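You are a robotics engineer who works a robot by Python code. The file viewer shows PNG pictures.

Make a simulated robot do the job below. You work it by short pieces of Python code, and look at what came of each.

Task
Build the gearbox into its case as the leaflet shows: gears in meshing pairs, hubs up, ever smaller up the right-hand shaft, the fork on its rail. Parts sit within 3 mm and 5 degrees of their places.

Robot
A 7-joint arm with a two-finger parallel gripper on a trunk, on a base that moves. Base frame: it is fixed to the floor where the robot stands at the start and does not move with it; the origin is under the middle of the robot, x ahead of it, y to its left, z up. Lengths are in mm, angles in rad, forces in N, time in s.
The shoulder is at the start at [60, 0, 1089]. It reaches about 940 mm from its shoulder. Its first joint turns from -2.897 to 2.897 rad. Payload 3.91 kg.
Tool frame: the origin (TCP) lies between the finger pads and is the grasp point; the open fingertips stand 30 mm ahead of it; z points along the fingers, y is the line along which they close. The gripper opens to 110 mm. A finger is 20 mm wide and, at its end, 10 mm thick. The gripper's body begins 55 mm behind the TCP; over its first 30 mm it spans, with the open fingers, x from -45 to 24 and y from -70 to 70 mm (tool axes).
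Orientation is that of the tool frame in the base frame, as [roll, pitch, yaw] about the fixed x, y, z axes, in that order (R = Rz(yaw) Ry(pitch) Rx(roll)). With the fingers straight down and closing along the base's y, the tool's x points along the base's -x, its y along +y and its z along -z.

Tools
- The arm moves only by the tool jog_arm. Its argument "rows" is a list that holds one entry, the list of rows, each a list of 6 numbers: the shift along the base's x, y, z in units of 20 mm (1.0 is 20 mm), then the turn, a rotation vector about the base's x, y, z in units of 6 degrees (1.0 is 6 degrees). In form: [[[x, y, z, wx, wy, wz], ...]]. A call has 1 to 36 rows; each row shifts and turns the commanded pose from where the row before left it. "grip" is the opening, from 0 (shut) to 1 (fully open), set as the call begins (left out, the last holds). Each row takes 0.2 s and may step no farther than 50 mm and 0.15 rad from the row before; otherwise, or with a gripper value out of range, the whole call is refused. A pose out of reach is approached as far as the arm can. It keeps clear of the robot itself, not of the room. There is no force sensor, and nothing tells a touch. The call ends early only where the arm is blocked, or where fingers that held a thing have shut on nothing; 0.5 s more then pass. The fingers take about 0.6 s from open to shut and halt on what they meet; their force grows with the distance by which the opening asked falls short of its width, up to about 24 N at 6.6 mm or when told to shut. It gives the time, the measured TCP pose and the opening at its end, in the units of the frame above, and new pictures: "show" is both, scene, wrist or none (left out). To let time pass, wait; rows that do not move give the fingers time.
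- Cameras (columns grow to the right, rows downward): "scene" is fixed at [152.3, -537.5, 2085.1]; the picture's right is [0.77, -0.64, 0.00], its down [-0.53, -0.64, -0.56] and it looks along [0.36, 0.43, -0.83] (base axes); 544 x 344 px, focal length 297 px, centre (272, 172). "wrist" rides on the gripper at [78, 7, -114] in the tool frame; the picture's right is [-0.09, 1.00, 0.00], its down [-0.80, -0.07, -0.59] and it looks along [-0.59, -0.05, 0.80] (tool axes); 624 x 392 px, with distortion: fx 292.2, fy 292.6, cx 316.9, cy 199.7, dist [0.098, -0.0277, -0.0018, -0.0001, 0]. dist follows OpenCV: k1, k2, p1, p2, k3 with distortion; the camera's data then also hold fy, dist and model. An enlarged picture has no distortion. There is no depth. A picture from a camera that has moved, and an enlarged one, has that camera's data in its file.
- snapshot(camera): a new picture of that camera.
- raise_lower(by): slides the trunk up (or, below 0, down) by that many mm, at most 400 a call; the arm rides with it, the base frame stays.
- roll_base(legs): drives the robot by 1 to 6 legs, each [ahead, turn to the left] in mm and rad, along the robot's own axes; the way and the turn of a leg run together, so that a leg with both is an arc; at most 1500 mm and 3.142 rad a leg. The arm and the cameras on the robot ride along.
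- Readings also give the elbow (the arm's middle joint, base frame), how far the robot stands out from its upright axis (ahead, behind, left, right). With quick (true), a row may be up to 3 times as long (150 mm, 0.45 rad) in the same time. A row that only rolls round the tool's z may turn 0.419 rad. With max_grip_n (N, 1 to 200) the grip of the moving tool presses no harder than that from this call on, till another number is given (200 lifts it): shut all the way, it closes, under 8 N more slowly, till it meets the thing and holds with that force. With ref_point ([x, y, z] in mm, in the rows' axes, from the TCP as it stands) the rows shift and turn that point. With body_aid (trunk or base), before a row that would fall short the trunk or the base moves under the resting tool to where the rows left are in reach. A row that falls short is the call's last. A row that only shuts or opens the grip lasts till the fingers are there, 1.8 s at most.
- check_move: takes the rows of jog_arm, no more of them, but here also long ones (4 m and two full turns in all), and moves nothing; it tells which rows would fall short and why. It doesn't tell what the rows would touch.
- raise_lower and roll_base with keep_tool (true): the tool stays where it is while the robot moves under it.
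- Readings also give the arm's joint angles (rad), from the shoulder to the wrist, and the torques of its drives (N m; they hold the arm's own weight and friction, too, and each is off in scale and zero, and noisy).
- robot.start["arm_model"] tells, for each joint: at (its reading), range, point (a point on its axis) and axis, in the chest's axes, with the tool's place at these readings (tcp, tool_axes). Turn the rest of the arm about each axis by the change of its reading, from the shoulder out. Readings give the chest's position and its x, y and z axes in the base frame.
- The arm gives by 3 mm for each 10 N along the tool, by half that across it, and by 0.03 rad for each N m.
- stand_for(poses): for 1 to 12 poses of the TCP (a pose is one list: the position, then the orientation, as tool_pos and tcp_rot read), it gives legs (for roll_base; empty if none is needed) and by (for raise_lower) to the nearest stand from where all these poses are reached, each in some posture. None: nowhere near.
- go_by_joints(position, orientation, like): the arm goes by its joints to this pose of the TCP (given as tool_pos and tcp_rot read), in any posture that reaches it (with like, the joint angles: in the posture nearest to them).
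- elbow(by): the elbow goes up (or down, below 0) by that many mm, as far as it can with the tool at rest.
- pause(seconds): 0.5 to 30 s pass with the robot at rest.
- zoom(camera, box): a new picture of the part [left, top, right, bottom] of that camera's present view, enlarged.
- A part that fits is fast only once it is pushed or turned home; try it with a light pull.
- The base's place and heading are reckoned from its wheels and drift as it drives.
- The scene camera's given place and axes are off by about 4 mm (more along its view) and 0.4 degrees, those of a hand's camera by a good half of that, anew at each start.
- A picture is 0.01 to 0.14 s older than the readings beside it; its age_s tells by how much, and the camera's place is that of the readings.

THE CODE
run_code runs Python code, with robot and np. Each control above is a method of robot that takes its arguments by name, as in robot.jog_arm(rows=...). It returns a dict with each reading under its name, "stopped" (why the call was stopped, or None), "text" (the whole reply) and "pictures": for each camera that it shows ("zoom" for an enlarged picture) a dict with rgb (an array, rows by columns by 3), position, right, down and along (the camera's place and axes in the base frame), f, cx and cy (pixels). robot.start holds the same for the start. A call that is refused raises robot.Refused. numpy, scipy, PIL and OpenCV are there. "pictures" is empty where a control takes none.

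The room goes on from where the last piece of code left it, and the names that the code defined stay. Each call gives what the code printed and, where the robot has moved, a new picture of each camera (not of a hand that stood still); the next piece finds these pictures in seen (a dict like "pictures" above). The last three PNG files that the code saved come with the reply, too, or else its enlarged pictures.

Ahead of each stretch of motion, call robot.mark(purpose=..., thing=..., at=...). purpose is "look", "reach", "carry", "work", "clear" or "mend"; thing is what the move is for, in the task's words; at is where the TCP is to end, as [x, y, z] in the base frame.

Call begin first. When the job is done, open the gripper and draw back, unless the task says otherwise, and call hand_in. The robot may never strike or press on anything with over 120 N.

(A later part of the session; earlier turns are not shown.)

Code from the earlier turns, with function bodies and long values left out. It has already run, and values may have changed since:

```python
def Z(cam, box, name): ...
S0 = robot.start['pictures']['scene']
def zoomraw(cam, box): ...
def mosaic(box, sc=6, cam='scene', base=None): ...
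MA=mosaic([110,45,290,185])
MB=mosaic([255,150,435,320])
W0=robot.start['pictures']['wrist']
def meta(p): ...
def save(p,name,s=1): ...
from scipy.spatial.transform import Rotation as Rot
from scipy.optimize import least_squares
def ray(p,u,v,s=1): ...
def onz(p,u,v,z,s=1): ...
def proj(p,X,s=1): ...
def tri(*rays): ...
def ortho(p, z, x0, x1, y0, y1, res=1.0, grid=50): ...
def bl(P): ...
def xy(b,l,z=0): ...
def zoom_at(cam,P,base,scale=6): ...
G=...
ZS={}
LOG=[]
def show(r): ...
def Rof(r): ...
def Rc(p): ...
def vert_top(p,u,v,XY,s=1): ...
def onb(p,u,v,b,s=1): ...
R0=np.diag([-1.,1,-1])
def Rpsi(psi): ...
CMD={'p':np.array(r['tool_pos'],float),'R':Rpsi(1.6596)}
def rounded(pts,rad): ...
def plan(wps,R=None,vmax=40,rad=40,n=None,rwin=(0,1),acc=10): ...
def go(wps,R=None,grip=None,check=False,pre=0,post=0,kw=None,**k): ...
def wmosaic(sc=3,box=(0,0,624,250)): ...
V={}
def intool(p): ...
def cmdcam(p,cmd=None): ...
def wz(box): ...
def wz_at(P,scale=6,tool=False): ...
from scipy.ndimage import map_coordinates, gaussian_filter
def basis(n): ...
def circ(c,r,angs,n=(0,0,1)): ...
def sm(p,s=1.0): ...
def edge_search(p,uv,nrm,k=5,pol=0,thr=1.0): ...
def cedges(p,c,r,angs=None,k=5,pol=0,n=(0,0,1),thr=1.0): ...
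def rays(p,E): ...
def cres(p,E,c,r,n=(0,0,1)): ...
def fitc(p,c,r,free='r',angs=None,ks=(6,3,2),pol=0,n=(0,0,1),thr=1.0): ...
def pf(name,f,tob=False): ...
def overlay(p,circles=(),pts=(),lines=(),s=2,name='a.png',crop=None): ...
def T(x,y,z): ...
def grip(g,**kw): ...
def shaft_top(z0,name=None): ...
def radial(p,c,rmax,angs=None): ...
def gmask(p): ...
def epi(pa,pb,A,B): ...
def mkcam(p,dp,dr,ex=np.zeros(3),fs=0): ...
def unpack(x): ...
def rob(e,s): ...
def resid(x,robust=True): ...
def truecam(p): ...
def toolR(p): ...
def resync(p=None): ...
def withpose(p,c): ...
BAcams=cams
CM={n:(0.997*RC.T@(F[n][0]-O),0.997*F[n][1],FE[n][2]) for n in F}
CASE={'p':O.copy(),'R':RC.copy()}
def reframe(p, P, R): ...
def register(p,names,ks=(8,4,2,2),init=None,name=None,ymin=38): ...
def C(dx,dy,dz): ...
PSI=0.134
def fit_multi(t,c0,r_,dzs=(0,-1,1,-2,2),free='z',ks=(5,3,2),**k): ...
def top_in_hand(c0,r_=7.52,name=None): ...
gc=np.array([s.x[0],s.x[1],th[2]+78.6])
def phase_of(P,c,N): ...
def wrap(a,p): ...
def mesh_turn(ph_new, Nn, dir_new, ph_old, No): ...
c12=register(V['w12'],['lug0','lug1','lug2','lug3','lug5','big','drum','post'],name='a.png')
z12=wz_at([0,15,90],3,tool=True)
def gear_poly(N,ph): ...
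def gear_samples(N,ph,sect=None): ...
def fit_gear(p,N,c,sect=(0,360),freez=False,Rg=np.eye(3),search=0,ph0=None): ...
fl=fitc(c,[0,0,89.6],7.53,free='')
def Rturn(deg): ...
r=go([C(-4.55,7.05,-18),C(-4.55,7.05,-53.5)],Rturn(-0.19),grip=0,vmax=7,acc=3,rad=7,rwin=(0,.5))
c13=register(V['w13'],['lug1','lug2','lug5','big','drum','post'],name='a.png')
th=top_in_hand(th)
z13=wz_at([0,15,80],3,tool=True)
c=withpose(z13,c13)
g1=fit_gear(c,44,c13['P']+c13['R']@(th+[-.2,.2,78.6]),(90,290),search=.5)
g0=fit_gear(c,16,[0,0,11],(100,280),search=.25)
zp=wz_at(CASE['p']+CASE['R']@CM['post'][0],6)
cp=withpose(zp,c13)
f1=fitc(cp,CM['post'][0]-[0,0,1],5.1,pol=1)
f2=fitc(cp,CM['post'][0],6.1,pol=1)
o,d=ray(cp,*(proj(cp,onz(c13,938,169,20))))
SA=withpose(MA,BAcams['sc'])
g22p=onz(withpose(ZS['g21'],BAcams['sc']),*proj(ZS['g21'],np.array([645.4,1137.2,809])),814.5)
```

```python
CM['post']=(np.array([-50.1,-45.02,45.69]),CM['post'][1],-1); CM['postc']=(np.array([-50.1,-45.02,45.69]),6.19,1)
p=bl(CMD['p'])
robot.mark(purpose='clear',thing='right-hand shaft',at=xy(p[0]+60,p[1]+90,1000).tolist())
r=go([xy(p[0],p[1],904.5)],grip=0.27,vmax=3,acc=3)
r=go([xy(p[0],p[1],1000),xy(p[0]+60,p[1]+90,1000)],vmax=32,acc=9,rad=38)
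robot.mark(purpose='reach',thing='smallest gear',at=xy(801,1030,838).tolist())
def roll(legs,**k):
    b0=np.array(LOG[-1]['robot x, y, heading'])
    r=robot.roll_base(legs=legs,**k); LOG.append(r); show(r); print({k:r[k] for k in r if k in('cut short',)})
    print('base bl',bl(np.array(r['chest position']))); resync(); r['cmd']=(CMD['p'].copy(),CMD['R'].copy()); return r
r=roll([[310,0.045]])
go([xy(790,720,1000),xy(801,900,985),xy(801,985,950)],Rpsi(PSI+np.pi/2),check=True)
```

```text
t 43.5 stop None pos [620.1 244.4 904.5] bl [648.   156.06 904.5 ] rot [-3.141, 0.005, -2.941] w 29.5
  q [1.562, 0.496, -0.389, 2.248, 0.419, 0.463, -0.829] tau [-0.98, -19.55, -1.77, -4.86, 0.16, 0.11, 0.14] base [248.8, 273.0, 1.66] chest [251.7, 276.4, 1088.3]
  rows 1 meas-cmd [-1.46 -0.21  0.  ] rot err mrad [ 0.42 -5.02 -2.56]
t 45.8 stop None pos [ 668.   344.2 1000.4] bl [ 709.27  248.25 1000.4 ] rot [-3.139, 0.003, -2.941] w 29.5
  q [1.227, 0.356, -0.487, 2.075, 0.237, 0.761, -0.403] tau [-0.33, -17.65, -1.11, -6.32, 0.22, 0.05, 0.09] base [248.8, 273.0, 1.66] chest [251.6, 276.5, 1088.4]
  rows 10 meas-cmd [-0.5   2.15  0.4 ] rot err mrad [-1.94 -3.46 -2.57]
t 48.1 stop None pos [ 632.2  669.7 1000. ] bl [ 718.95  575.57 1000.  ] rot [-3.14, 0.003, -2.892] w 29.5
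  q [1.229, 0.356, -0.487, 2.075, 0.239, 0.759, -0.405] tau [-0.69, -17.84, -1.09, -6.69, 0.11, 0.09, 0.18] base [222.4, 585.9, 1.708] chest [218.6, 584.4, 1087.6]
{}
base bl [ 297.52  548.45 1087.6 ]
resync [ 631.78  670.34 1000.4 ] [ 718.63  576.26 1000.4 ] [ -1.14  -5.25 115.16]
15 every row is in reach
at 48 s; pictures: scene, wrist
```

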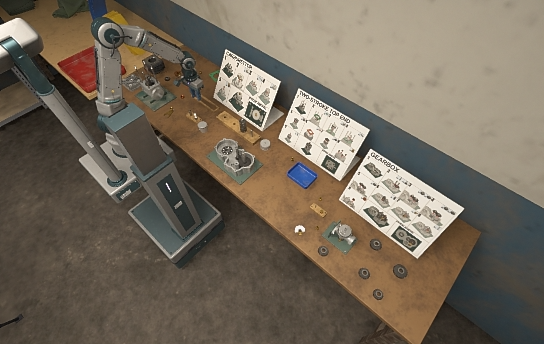

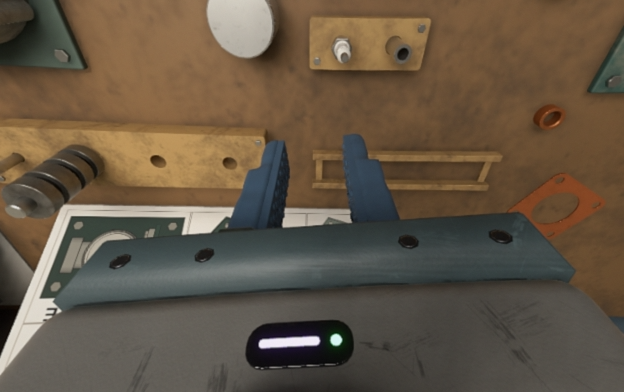

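```python
w=truecam(seen['wrist'])
d1=bl(onz(w,158.5,161.5,818.5)); d2=bl(onz(w,230,163.5,818.5)); d3=bl(onz(w,552,118,810)); print(d1,d2,d3)
zb2=wz([497,85,601,150]); 
assert abs(d2[0]-810)<12 and abs(d2[1]-478.5)<12 and abs(d3[0]-762)<12
r=go([xy(795,720,1000),xy(803,900,990),xy(803,1028,940),xy(803,1028,905)],Rpsi(PSI+np.pi/2),grip=0.38,vmax=40,rad=[80,60,30],acc=9,rwin=(0,0.7))
if r['stopped']: resync()
z=wz_at([0,0,92],3,tool=True); save(z,'a.png',2)
save(zoom_at('scene',xy(760,1000,950),S0,3.5),'b.png',2)
```

```text
[813.6  401.62 818.5 ] [813.71 480.01 818.5 ] [760.45 820.63 810.  ]
t 52.4 stop None pos [ 653.2 1129.   905.3] bl [ 803.43 1027.53  905.3 ] rot [3.14, -0.008, -1.442] w 41.5
  q [0.846, 1.002, -0.047, 1.124, 0.042, 1.023, -0.89] tau [-0.09, -33.23, 0.85, -7.64, 0.18, -0.07, 0.08] base [222.4, 586.0, 1.706] chest [218.7, 584.3, 1087.6]
  rows 20 meas-cmd [ 0.49 -0.41  0.3 ] rot err mrad [-8.14  0.53 -5.21]
at 52 s; pictures: scene, wrist, a.png, b.png
```

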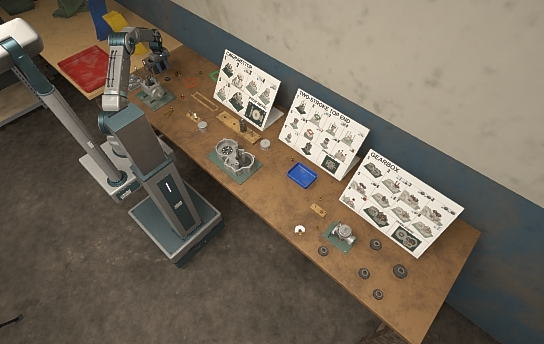

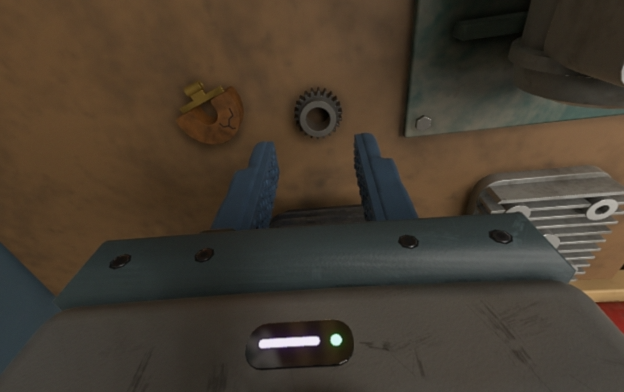

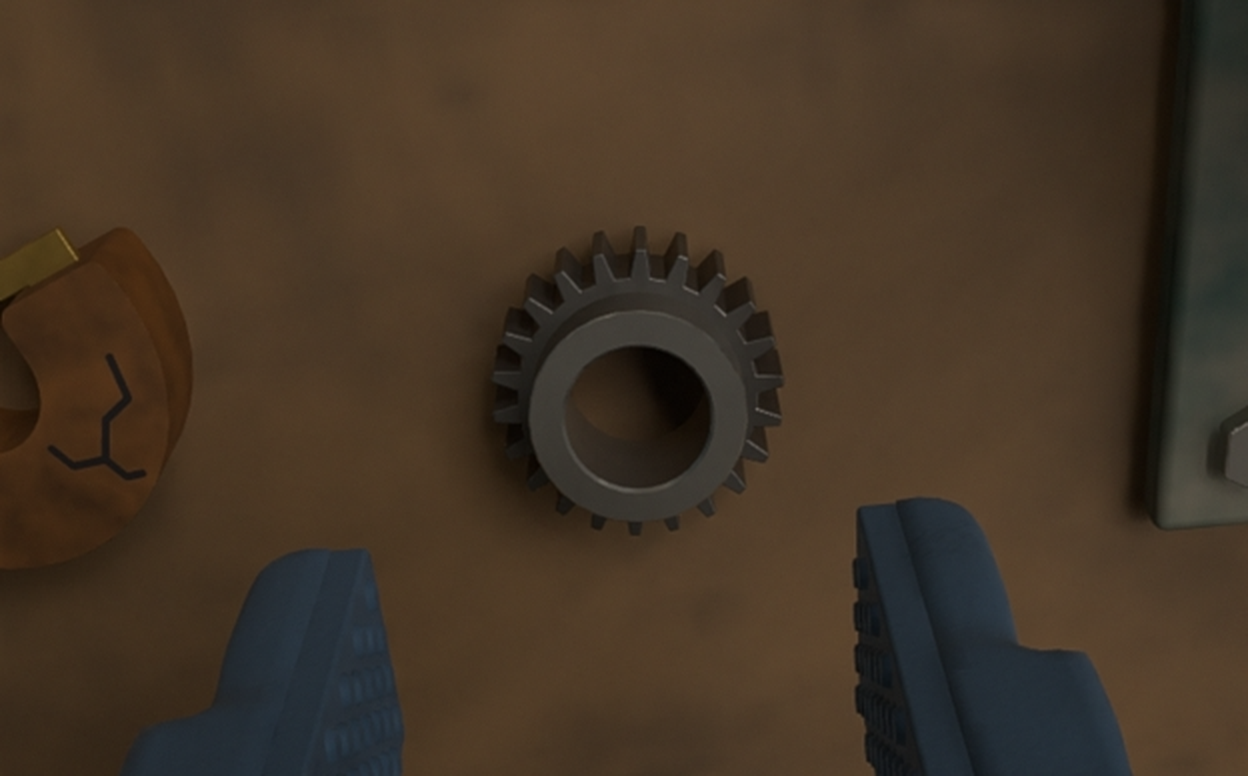

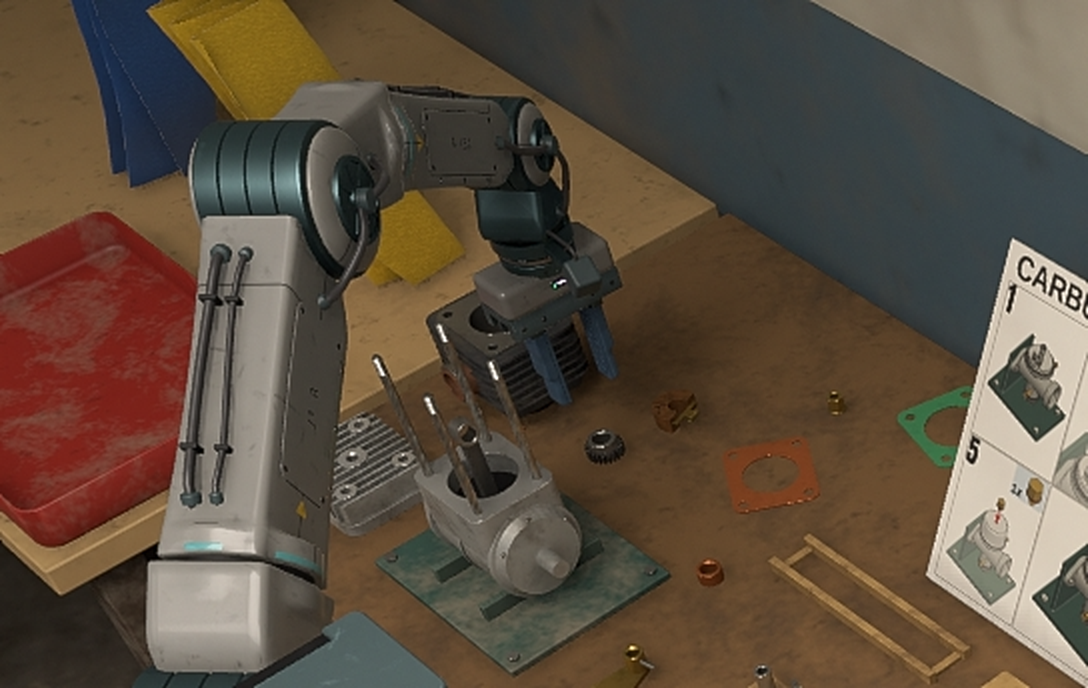

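```python
def upcam(p):  # tool frame turned so that z is up, x ahead, origin TCP
    return reframe(intool(p),np.zeros(3),R0)
def levelcam(p): # origin TCP, levelled by the measured tilt
    Rm=Rot.from_matrix(np.stack([toolR(p),Rof(p['rd'])])).mean().as_matrix()
    H=Rm@R0.T; psi=np.arctan2(H[1,0],H[0,0]); Tl=Rot.from_rotvec([0,0,-psi]).as_matrix()@H
    return reframe(upcam(p),np.zeros(3),Tl.T),Rm,psi
def look_gear(N,uv=None,name='a.png',scale=4.5):
    h=CMD['p'][2]-814.5
    c0=np.array([0,0,h]) if uv is None else onz(intool(W0),uv[0],uv[1],h)
    z=wz_at(c0+[0,0,5],scale,tool=True); t,Rm,psi=levelcam(z)
    c0=onz(t,*proj(intool(z),c0),-h); best=None
    for dx in (-2,0,2):
        for dy in (-2,0,2):
            try: f=fitc(t,c0+[dx,dy,0],13,free='',ks=(7,4,2),pol=-1)
            except Exception: continue
            if best is None or f['n']>best['n']: best=f
    f=fitc(t,best['c'],13,pol=-1,ks=(2,2)); pf('hub',f)
    fb=fitc(t,f['c'],8.9,ks=(2,2)); pf('bore',fb)
    g=fit_gear(t,N,f['c']-[0,0,7],(50,310),search=.5); g2=fit_gear(t,N,g['c'],(50,310),freez=True,ph0=g['ph'])
    overlay(t,[(f['c'],f['r']),(fb['c'],fb['r'])],[],[g2['line']],name=name)
    return dict(hub=f,g=g,g2=g2,Rm=Rm,psi=psi,t=t)
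LG=look_gear(22,(318,118))
```

```text
hub [  3.73   1.47 -90.5 ] r 12.99 mad 0.037 n 90
bore [  3.57   1.48 -90.5 ] r 8.77 mad 0.041 n 90
gear 22 [  3.72   1.48 -97.5 ] phase 10.21 score 2.30 mad 0.33 n 126/128
gear 22 [  3.19   1.53 -95.9 ] phase 10.24 score 2.39 mad 0.28 n 126/128
at 52 s; pictures: a.png
```

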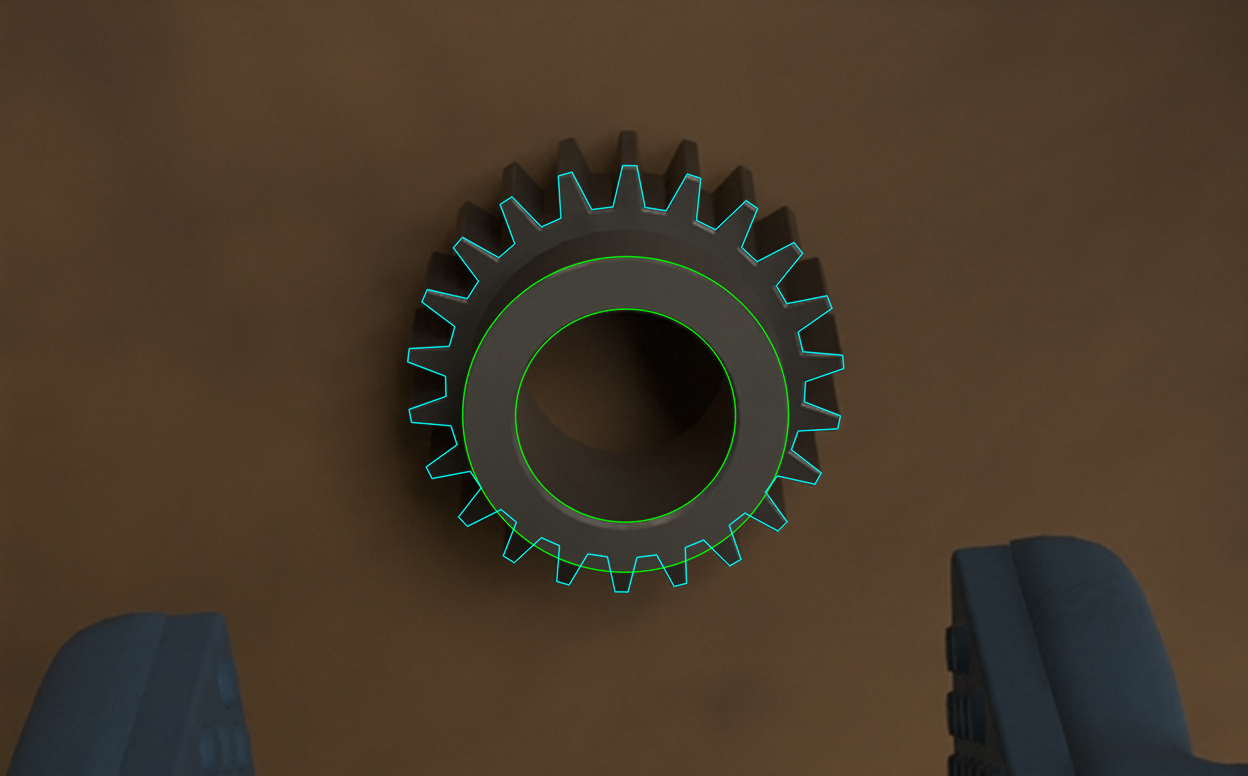

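```python
def descend_to(LG,dz,frac=0.6):
    c=LG['hub']['c']; Rz=Rot.from_rotvec([0,0,LG['psi']]).as_matrix()
    d=Rz@np.array([c[0],c[1]+0.25,0])
    e=Rot.from_matrix(LG['Rm']@Rpsi(LG['psi']).T).as_rotvec(); e[2]=0
    R=Rot.from_rotvec(-frac*e).as_matrix()@CMD['R']
    r=go([CMD['p']+d-[0,0,dz*.45],CMD['p']+d-[0,0,dz]],R,vmax=16,acc=6,rad=15,rwin=(0,.5))
    if r['stopped']: resync()
    return r
def gear_in_hand(N,h=30.,name='a.png',full=True):
    z=wz_at([0,0,h+6],{22:4.5,26:4,30:3.6,34:3.2,38:3}[N],tool=True); t=upcam(z)
    angs=np.r_[-55:56:3,110:251:3]
    f=fit_multi(t,[0,-.25,-h],13,dzs=(0,-1.5,1.5,-3,3),angs=angs,pol=0); pf('hub',f)
    fb=fitc(t,f['c'],8.8,ks=(3,2),angs=np.r_[100:261:4],free=''); pf('bore near side',fb)
    g=fit_gear(t,N,f['c']-[0,0,7],(115,245),search=.5)
    overlay(t,[(f['c'],f['r']),(f['c'],8.77)],[],[g['line']],name=name)
    return dict(hub=f,g=g,t=t,N=N)
r=descend_to(LG,65.8)
GH=gear_in_hand(22,24.5)
```

```text
t 54.3 stop None pos [ 652.3 1133.5  839.4] bl [ 803.16 1032.11  839.4 ] rot [3.139, 0.004, -1.442] w 41.5
  q [0.852, 1.101, -0.038, 1.121, 0.049, 0.918, -0.892] tau [-0.82, -33.68, 0.66, -7.33, 0.14, -0.06, 0.17] base [222.4, 586.0, 1.706] chest [218.7, 584.3, 1087.6]
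  rows 7 meas-cmd [1.78 0.62 0.2 ] rot err mrad [-0.92  3.43 -5.19]
hub [  1.05   0.63 -25.92] r 13.00 mad 0.027 n 82
bore near side [  0.89   0.54 -25.92] r 8.80 mad 0.071 n 38
gear 22 [  1.03   0.62 -32.92] phase 10.21 score 2.50 mad 0.35 n 64/64
at 54 s; pictures: scene, wrist, a.png
```

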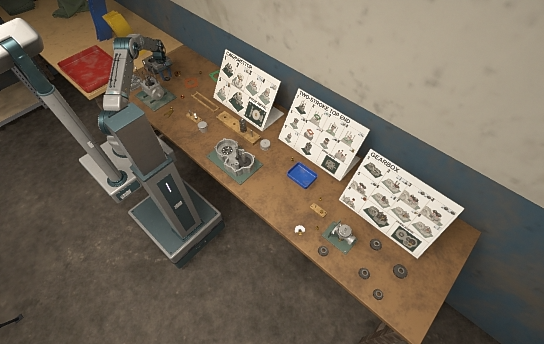

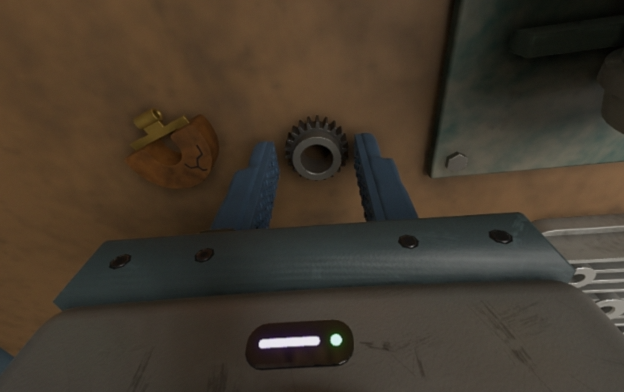

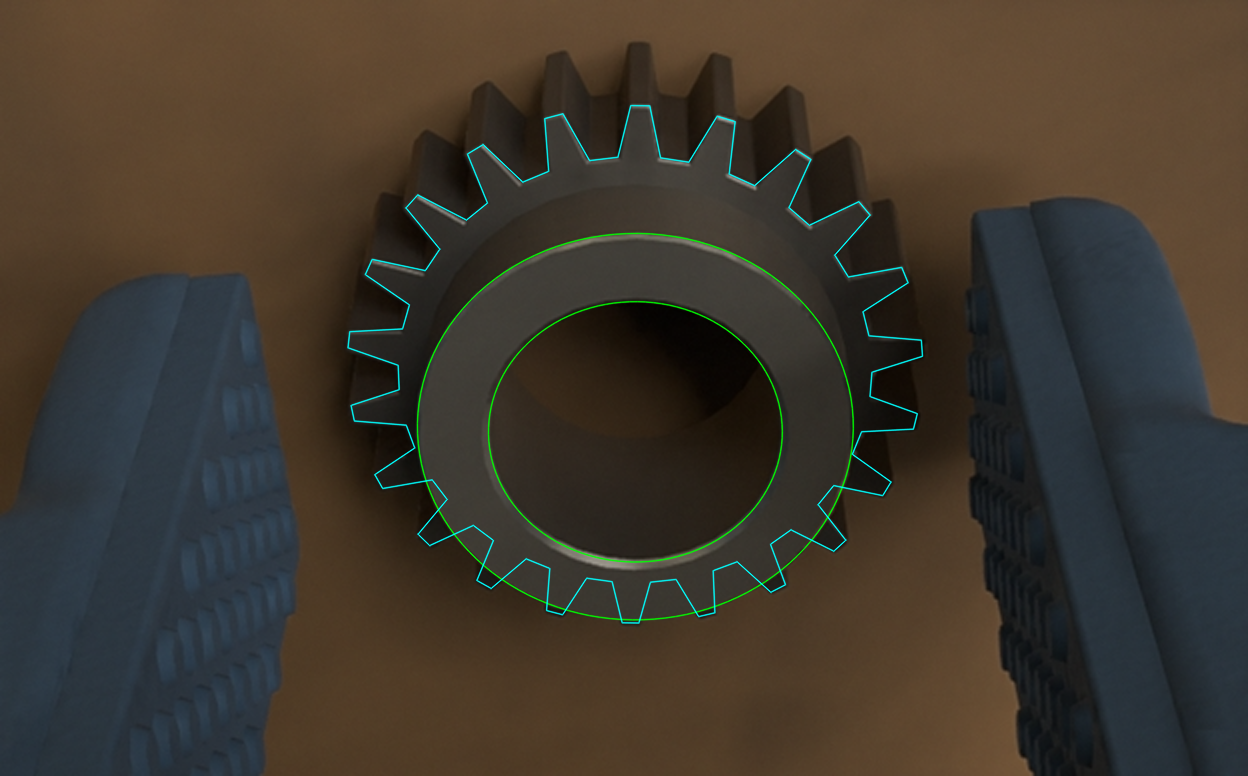

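```python
g2=fit_gear(GH['t'],22,GH['g']['c'],(60,300),freez=True,ph0=GH['g']['ph'])
r=go([T(-0.6,0.8,0.8)],grip=0,post=3)
GH=gear_in_hand(22,24.5)
```

```text
gear 22 [  0.55   0.68 -31.91] phase 10.25 score 2.16 mad 0.32 n 111/116
t 55.2 stop None pos [ 651.8 1133.7  839.8] bl [ 802.7  1032.37  839.8 ] rot [-3.138, 0.007, -1.442] w 25.0
  q [0.848, 1.1, -0.04, 1.126, 0.047, 0.909, -0.89] tau [-1.53, -30.41, 1.25, -5.43, 0.25, 0.36, 0.08] base [222.4, 586.0, 1.706] chest [218.6, 584.1, 1087.6]
  rows 4 meas-cmd [2.15 0.32 1.4 ] rot err mrad [ 2.87 -2.31 -5.22]
hub [ -0.3   -0.27 -26.29] r 13.00 mad 0.028 n 84
bore near side [ -0.43  -0.34 -26.29] r 8.80 mad 0.044 n 38
gear 22 [ -0.32  -0.28 -33.29] phase 7.08 score 2.54 mad 0.32 n 61/64
at 55 s; pictures: scene, wrist, a.png
```

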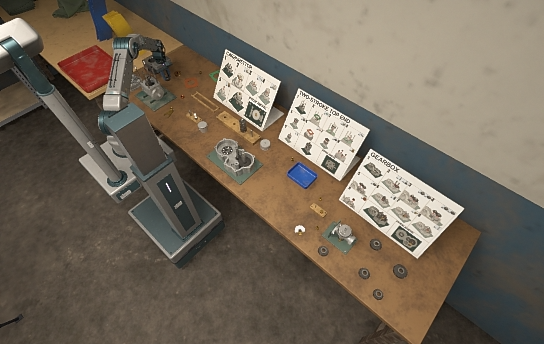

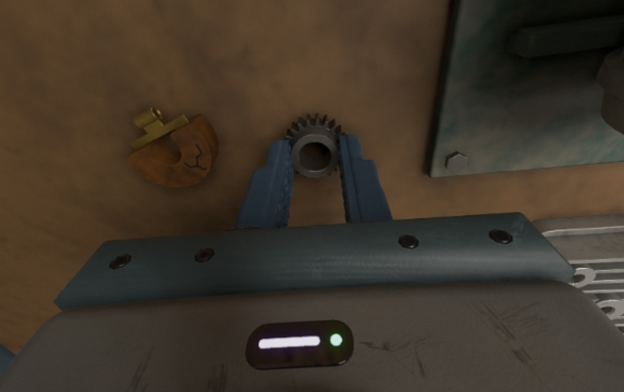

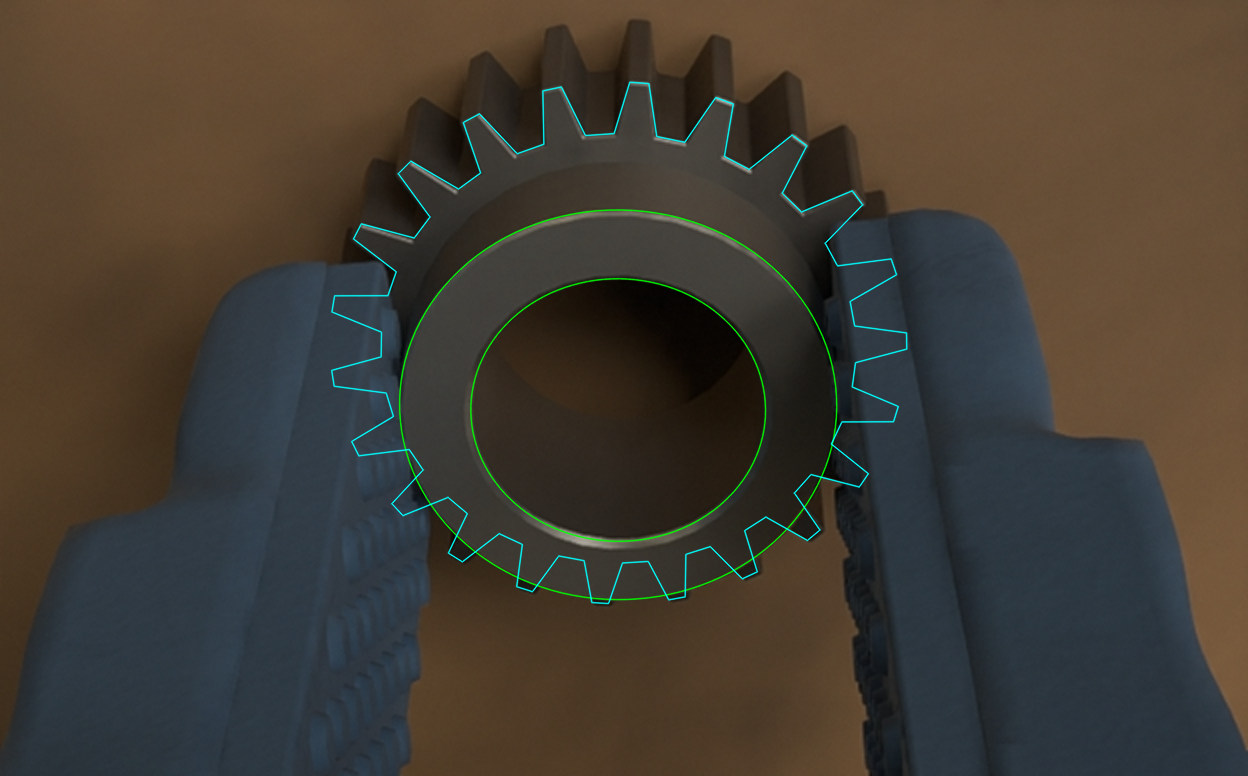

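```python
robot.mark(purpose='carry',thing='smallest gear',at=xy(650,201,890).tolist())
p=bl(CMD['p'])
r=go([xy(p[0],p[1],990)],Rpsi(PSI+np.pi/2),grip=0,vmax=28,acc=6,rwin=(0.2,1))
if r['stopped']: resync()
GH=gear_in_hand(22,26)
GP={k:bl(onz(withpose(ZS[k],BAcams['sc']),*proj(ZS[k],np.array(G[k])),814.5)) for k in ['gA','gB','gC','gD','gE']}; print(GP)
def chk(seq):
    p,R=CMD['p'],CMD['R']; rows=[]
    for P,Rn in seq:
        rows.append(np.r_[(P-p)/20,Rot.from_matrix(Rn@R.T).as_rotvec()/np.radians(6)].tolist()); p,R=P,Rn
    return robot.check_move(rows=[rows])['text']
for D in (860,900,940):
    print(D,'case',chk([(xy(650,201+D,1000),Rpsi(PSI)),(xy(650,201+D,885),Rpsi(PSI))]))
    for k in ('gC','gE','gD'):
        g=GP[k]
        print(D,k,chk([(xy(650,201+D,1000),Rpsi(PSI)),(xy(g[0],g[1]+D,980),Rpsi(PSI)),(xy(g[0],g[1]+D,838),Rpsi(PSI))]))
```

```text
t 57.6 stop None pos [ 648.1 1133.1  990.2] bl [ 798.95 1032.29  990.2 ] rot [-3.142, -0.005, -1.442] w 25.0
  q [0.841, 0.897, -0.045, 1.07, 0.035, 1.178, -0.878] tau [-0.43, -32.74, 0.51, -8.8, 0.15, 0.2, 0.11] base [222.4, 586.0, 1.706] chest [218.7, 584.4, 1087.6]
  rows 10 meas-cmd [-1.55 -0.28  0.2 ] rot err mrad [-5.01 -0.25 -5.2 ]
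hub [ -0.52  -0.25 -25.75] r 13.00 mad 0.025 n 78
bore near side [ -0.45  -0.26 -25.75] r 8.80 mad 0.015 n 37
gear 22 [ -0.57  -0.19 -32.75] phase 7.18 score 2.21 mad 0.24 n 62/64
{'gA': array([ 556.1 , -427.14,  814.5 ]), 'gB': array([ 594.74, -613.53,  814.5 ]), 'gC': array([ 560.28, -700.72,  814.5 ]), 'gD': array([ 738.28, -582.62,  814.5 ]), 'gE': array([ 705.33, -722.02,  814.5 ])}
860 case every row is in reach
860 gC every row is in reach
860 gE every row is in reach
860 gD every row is in reach
900 case every row is in reach
900 gC every row is in reach
900 gE every row is in reach
900 gD every row is in reach
940 case every row is in reach
940 gC every row is in reach
940 gE every row is in reach
940 gD every row is in reach
at 58 s; pictures: scene, wrist, a.png
```

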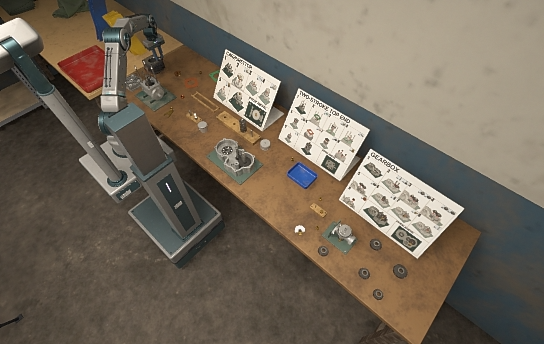

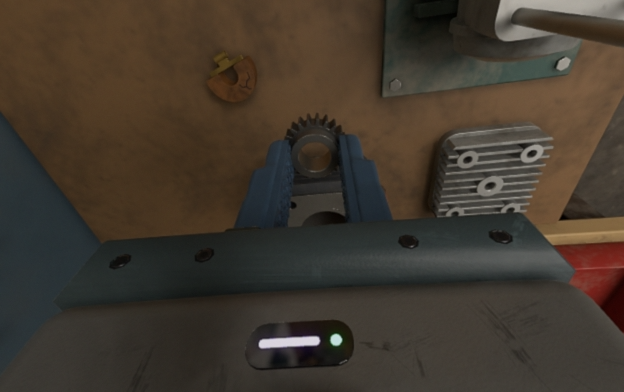

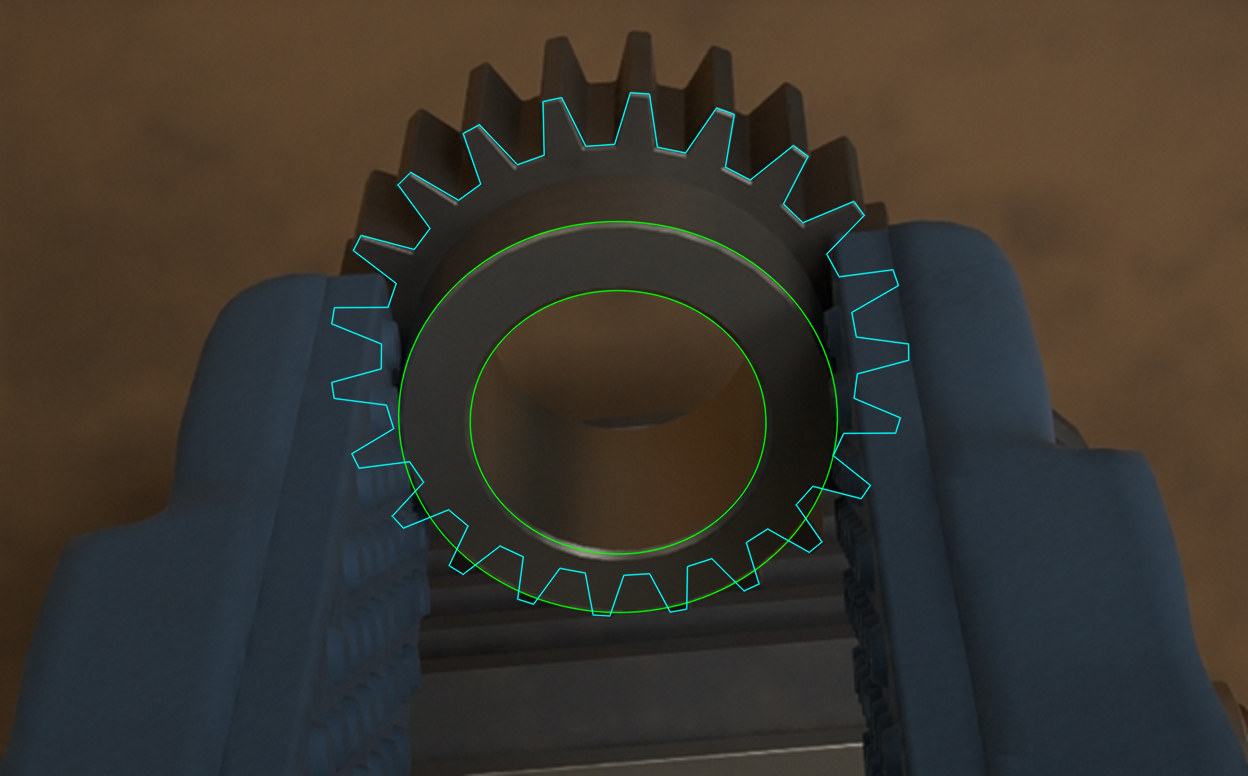

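```python
r=roll([[-870,0]])
V['w14']=wmosaic(); save(V['w14'],'a.png')
```

```text
t 62.1 stop None pos [764.7 276.1 991.8] bl [795.6 167.4 991.8] rot [-3.141, -0.005, -1.42] w 25.0
  q [0.841, 0.897, -0.045, 1.072, 0.035, 1.178, -0.878] tau [-0.94, -32.34, 0.35, -8.83, 0.12, 0.06, 0.13] base [345.5, -281.6, 1.726] chest [346.9, -280.0, 1089.9]
{}
base bl [ 304.73 -325.39 1089.9 ]
resync [765.08 276.25 990.72] [796.   167.5  990.72] [  -5.44    1.87 1587.71]
at 62 s; pictures: scene, wrist, a.png
```

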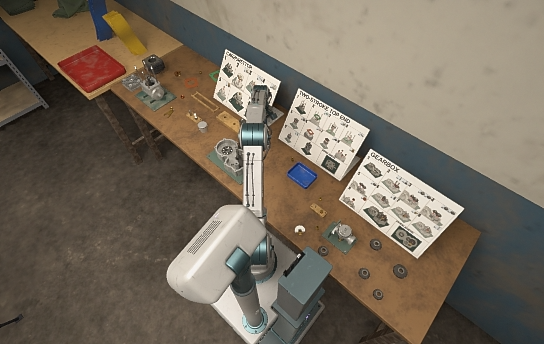

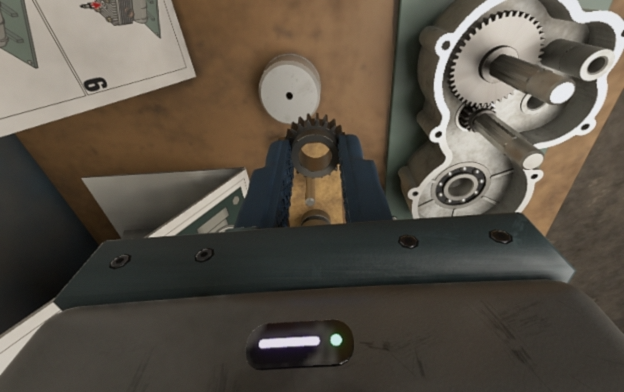

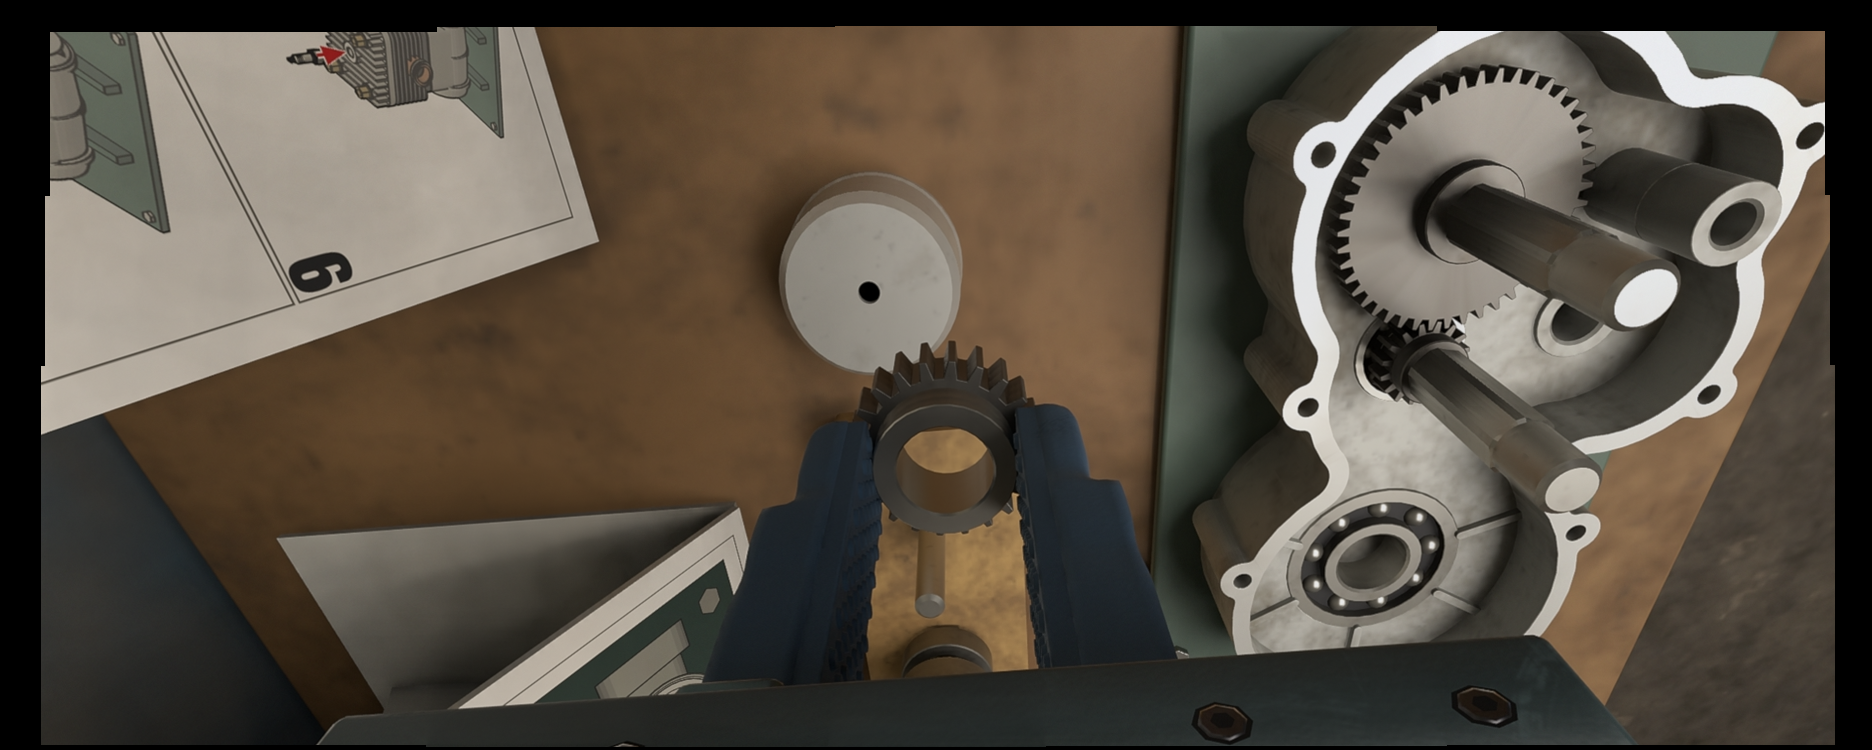

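```python
def yaw_of(R): H=R@R0.T; return np.arctan2(H[1,0],H[0,0])
def update_case(c,p,yaw=True):
    if yaw:
        a=yaw_of(toolR(p))-yaw_of(c['R']); CASE['R']=Rot.from_rotvec([0,0,a]).as_matrix(); CASE['a']=a
    CASE['p']=p['cmd'][0]-CASE['R']@c['P']; print('case now',bl(CASE['p']),CASE['a'])
def K(x,y,z): return CASE['p']+CASE['R']@np.array([x,y,z],float)
c14=register(V['w14'],['lug2','lug3','lug4','lug6','lug7','lug8','big','postc'],init={'lug2':(1242,581),'lug3':(1307,407),'lug4':(1323,155),'lug6':(1811,135),'lug7':(1710,394),'lug8':(1575,533)},ks=(4,2,2))
update_case(c14,V['w14'])
for nm,c0 in (('L',[0,0,91.1]),('R',[0,-45,91.1])): pf(nm,fitc(c14,c0,5.95,pol=-1))
for n in ('lug6','lug7','lug8'): f=fitc(c14,CM[n][0],3.1,pol=1,ks=(2,2)); print(n,f['c']-CM[n][0])
GH=gear_in_hand(22,26)
robot.mark(purpose='carry',thing='smallest gear',at=K(0,0,60).tolist())
r=go([K(0,0,162),K(0,0,144)],Rpsi(CASE['a']),grip=0,vmax=22,rad=15,acc=6,rwin=(0,.9))
if r['stopped']: resync()
V['w15']=wmosaic()
c15=register(V['w15'],['lug0','lug1','lug2','lug4','lug5','big','post','postc'],name='b.png')
z15=wz_at([0,0,45],4.5,tool=True); save(z15,'a.png',2)
```

```text
reg [-0.87 -6.71  0.41 -1.76  1.05 -6.99] {'lug2': (72, 0.1), 'lug3': (72, 0.08), 'lug4': (72, 0.05), 'lug6': (72, 0.1), 'lug7': (72, 0.13), 'lug8': (72, 0.14), 'big': (72, 0.39), 'postc': (69, 0.33)}
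  TCP in case [145.79 -39.57 160.89] tilt/yaw mrad [  -5.67    4.82 1578.12]
case now [650.03 206.41 829.82] 0.14358771525403546
L [-0.1   0.07 91.1 ] r 5.94 mad 0.008 n 88
R [ -0.32 -45.17  91.1 ] r 5.97 mad 0.022 n 90
lug6 [ 0.04 -0.02  0.  ]
lug7 [ 0.07 -0.    0.  ]
lug8 [-0.03 -0.02  0.  ]
hub [ -0.37  -0.28 -26.09] r 13.00 mad 0.029 n 78
bore near side [ -0.33  -0.24 -26.09] r 8.80 mad 0.018 n 34
gear 22 [ -0.37  -0.16 -33.09] phase 7.33 score 1.97 mad 0.40 n 62/64
t 65.8 stop None pos [615.2 296.  974.1] bl [650.3  207.84 974.1 ] rot [-3.139, 0.001, -2.995] w 25.0
  q [0.403, 0.752, -0.386, 1.463, 0.312, 0.988, 0.714] tau [-0.26, -28.67, -2.3, -7.83, 0.17, 0.03, 0.06] base [345.4, -281.2, 1.726] chest [345.6, -279.2, 1088.7]
  rows 17 meas-cmd [0.07 1.45 0.28] rot err mrad [-2.42 -1.36  3.  ]
reg [-0.69 -0.35  0.82  1.29 -0.66  1.57] {'lug0': (72, 0.09), 'lug1': (72, 0.11), 'lug2': (72, 0.06), 'lug4': (72, 0.08), 'lug5': (72, 0.04), 'big': (72, 0.16), 'post': (72, 0.15), 'postc': (72, 0.19)}
  TCP in case [ -0.76   1.73 143.77] tilt/yaw mrad [-1.07 -0.83  4.56]
at 66 s; pictures: scene, wrist, b.png, a.png
```

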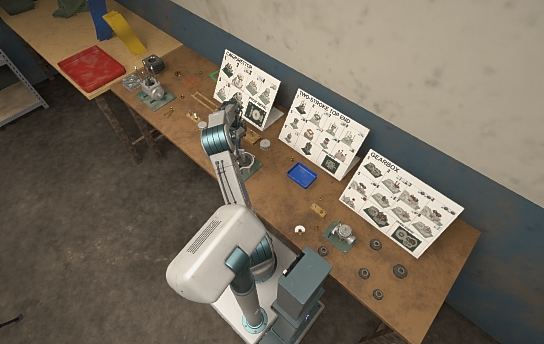

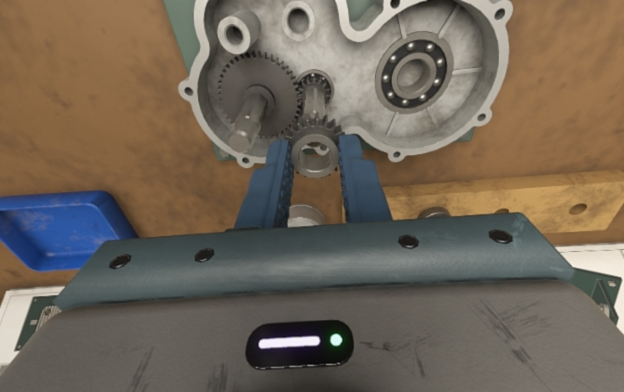

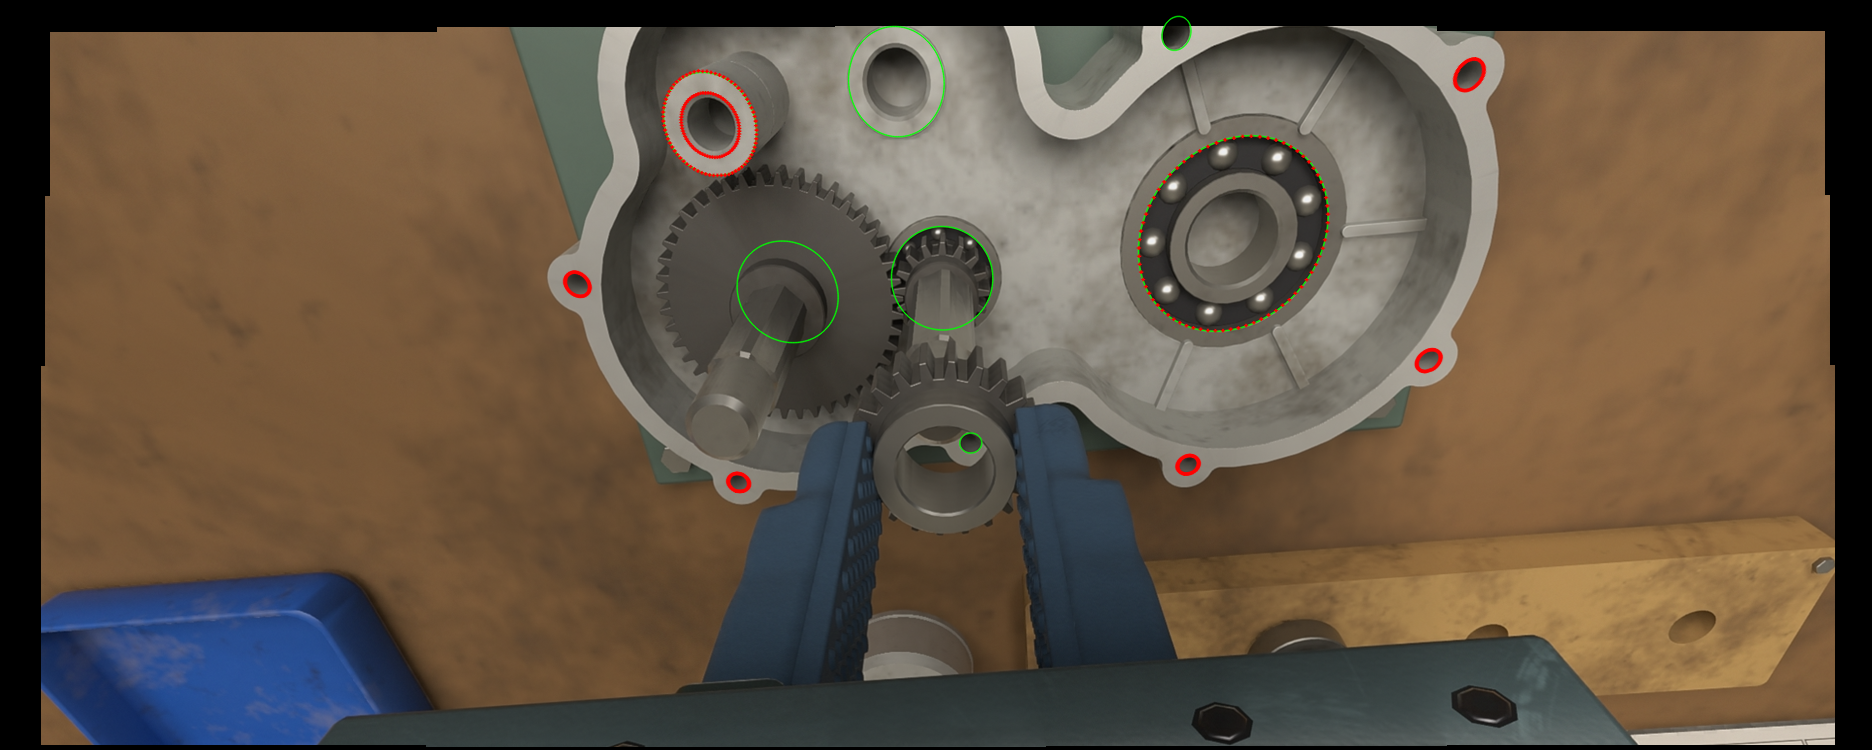

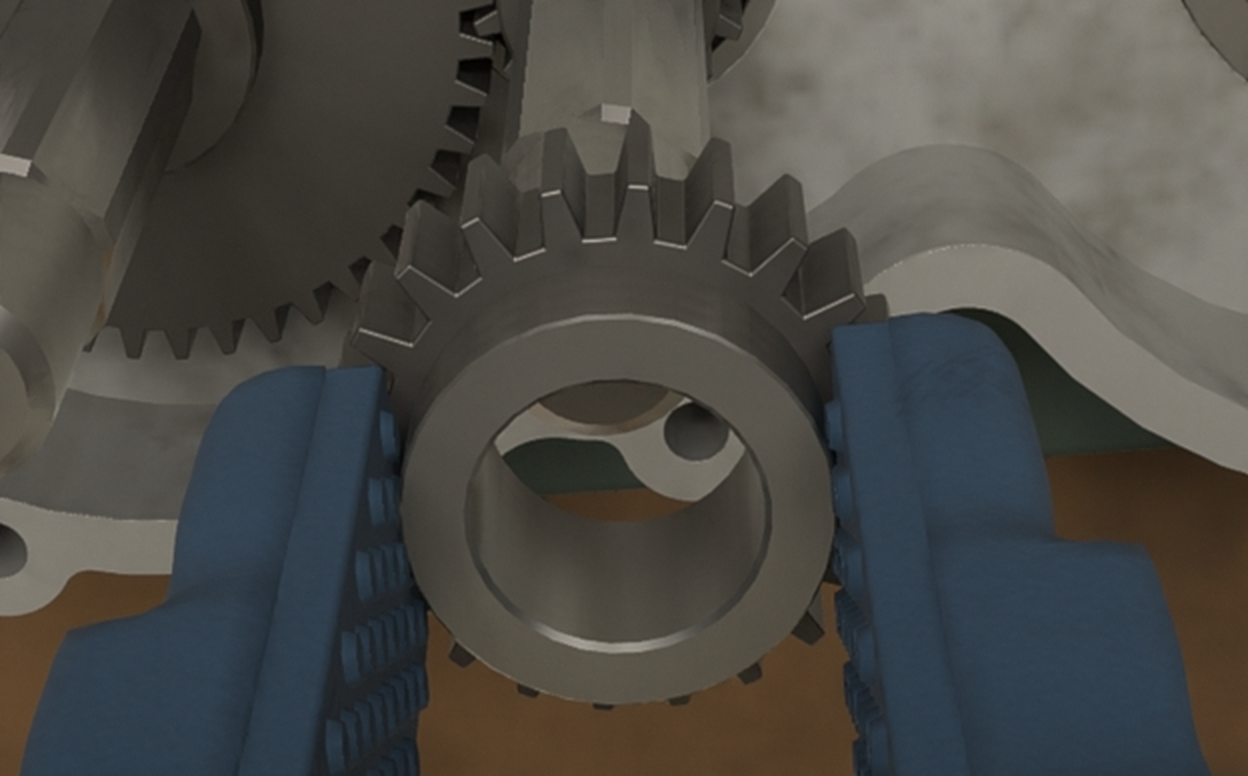

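```python
update_case(c15,V['w15'])
r=go([K(0.6,0.25,138),K(0.6,0.25,115)],grip=0,vmax=7,acc=3,rad=3)
if r['stopped']: resync()
V['w16']=wmosaic()
c16=register(V['w16'],['lug0','lug1','lug2','lug4','lug5','big','post','postc'])
GH=gear_in_hand(22,26)
f=fitc(GH['t'],R0@(c16['R'].T@(np.array([0,0,91.1])-c16['P'])),5.95,ks=(6,3,2)); pf('shaft top in hand frame',f)
```

```text
case now [650.8  204.69 830.06] 0.1420351887724563
t 67.6 stop None pos [615.4 294.3 945.6] bl [650.26 206.13 945.6 ] rot [-3.139, 0.001, -2.997] w 25.0
  q [0.412, 0.789, -0.372, 1.485, 0.326, 0.929, 0.7] tau [-1.02, -29.33, -2.38, -7.32, 0.18, -0.03, 0.09] base [345.4, -281.2, 1.726] chest [345.6, -279.2, 1088.7]
  rows 7 meas-cmd [-1.29  1.02  0.54] rot err mrad [-2.42 -1.36  1.  ]
reg [ 0.19 -1.74  0.7   1.14 -0.68  1.51] {'lug0': (72, 0.07), 'lug1': (72, 0.1), 'lug2': (72, 0.05), 'lug4': (58, 0.12), 'lug5': (72, 0.04), 'big': (72, 0.19), 'post': (72, 0.15), 'postc': (67, 0.14)}
  TCP in case [  0.09   0.16 115.23] tilt/yaw mrad [-0.63 -0.89  4.33]
hub [ -0.38  -0.27 -26.05] r 13.00 mad 0.022 n 84
bore near side [ -0.55  -0.14 -26.05] r 8.80 mad 0.053 n 37
gear 22 [ -0.41  -0.26 -33.05] phase 7.29 score 2.21 mad 0.47 n 57/64
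shaft top in hand frame [ -0.17  -0.29 -24.13] r 5.91 mad 0.012 n 83
at 68 s; pictures: scene, wrist, a.png
```

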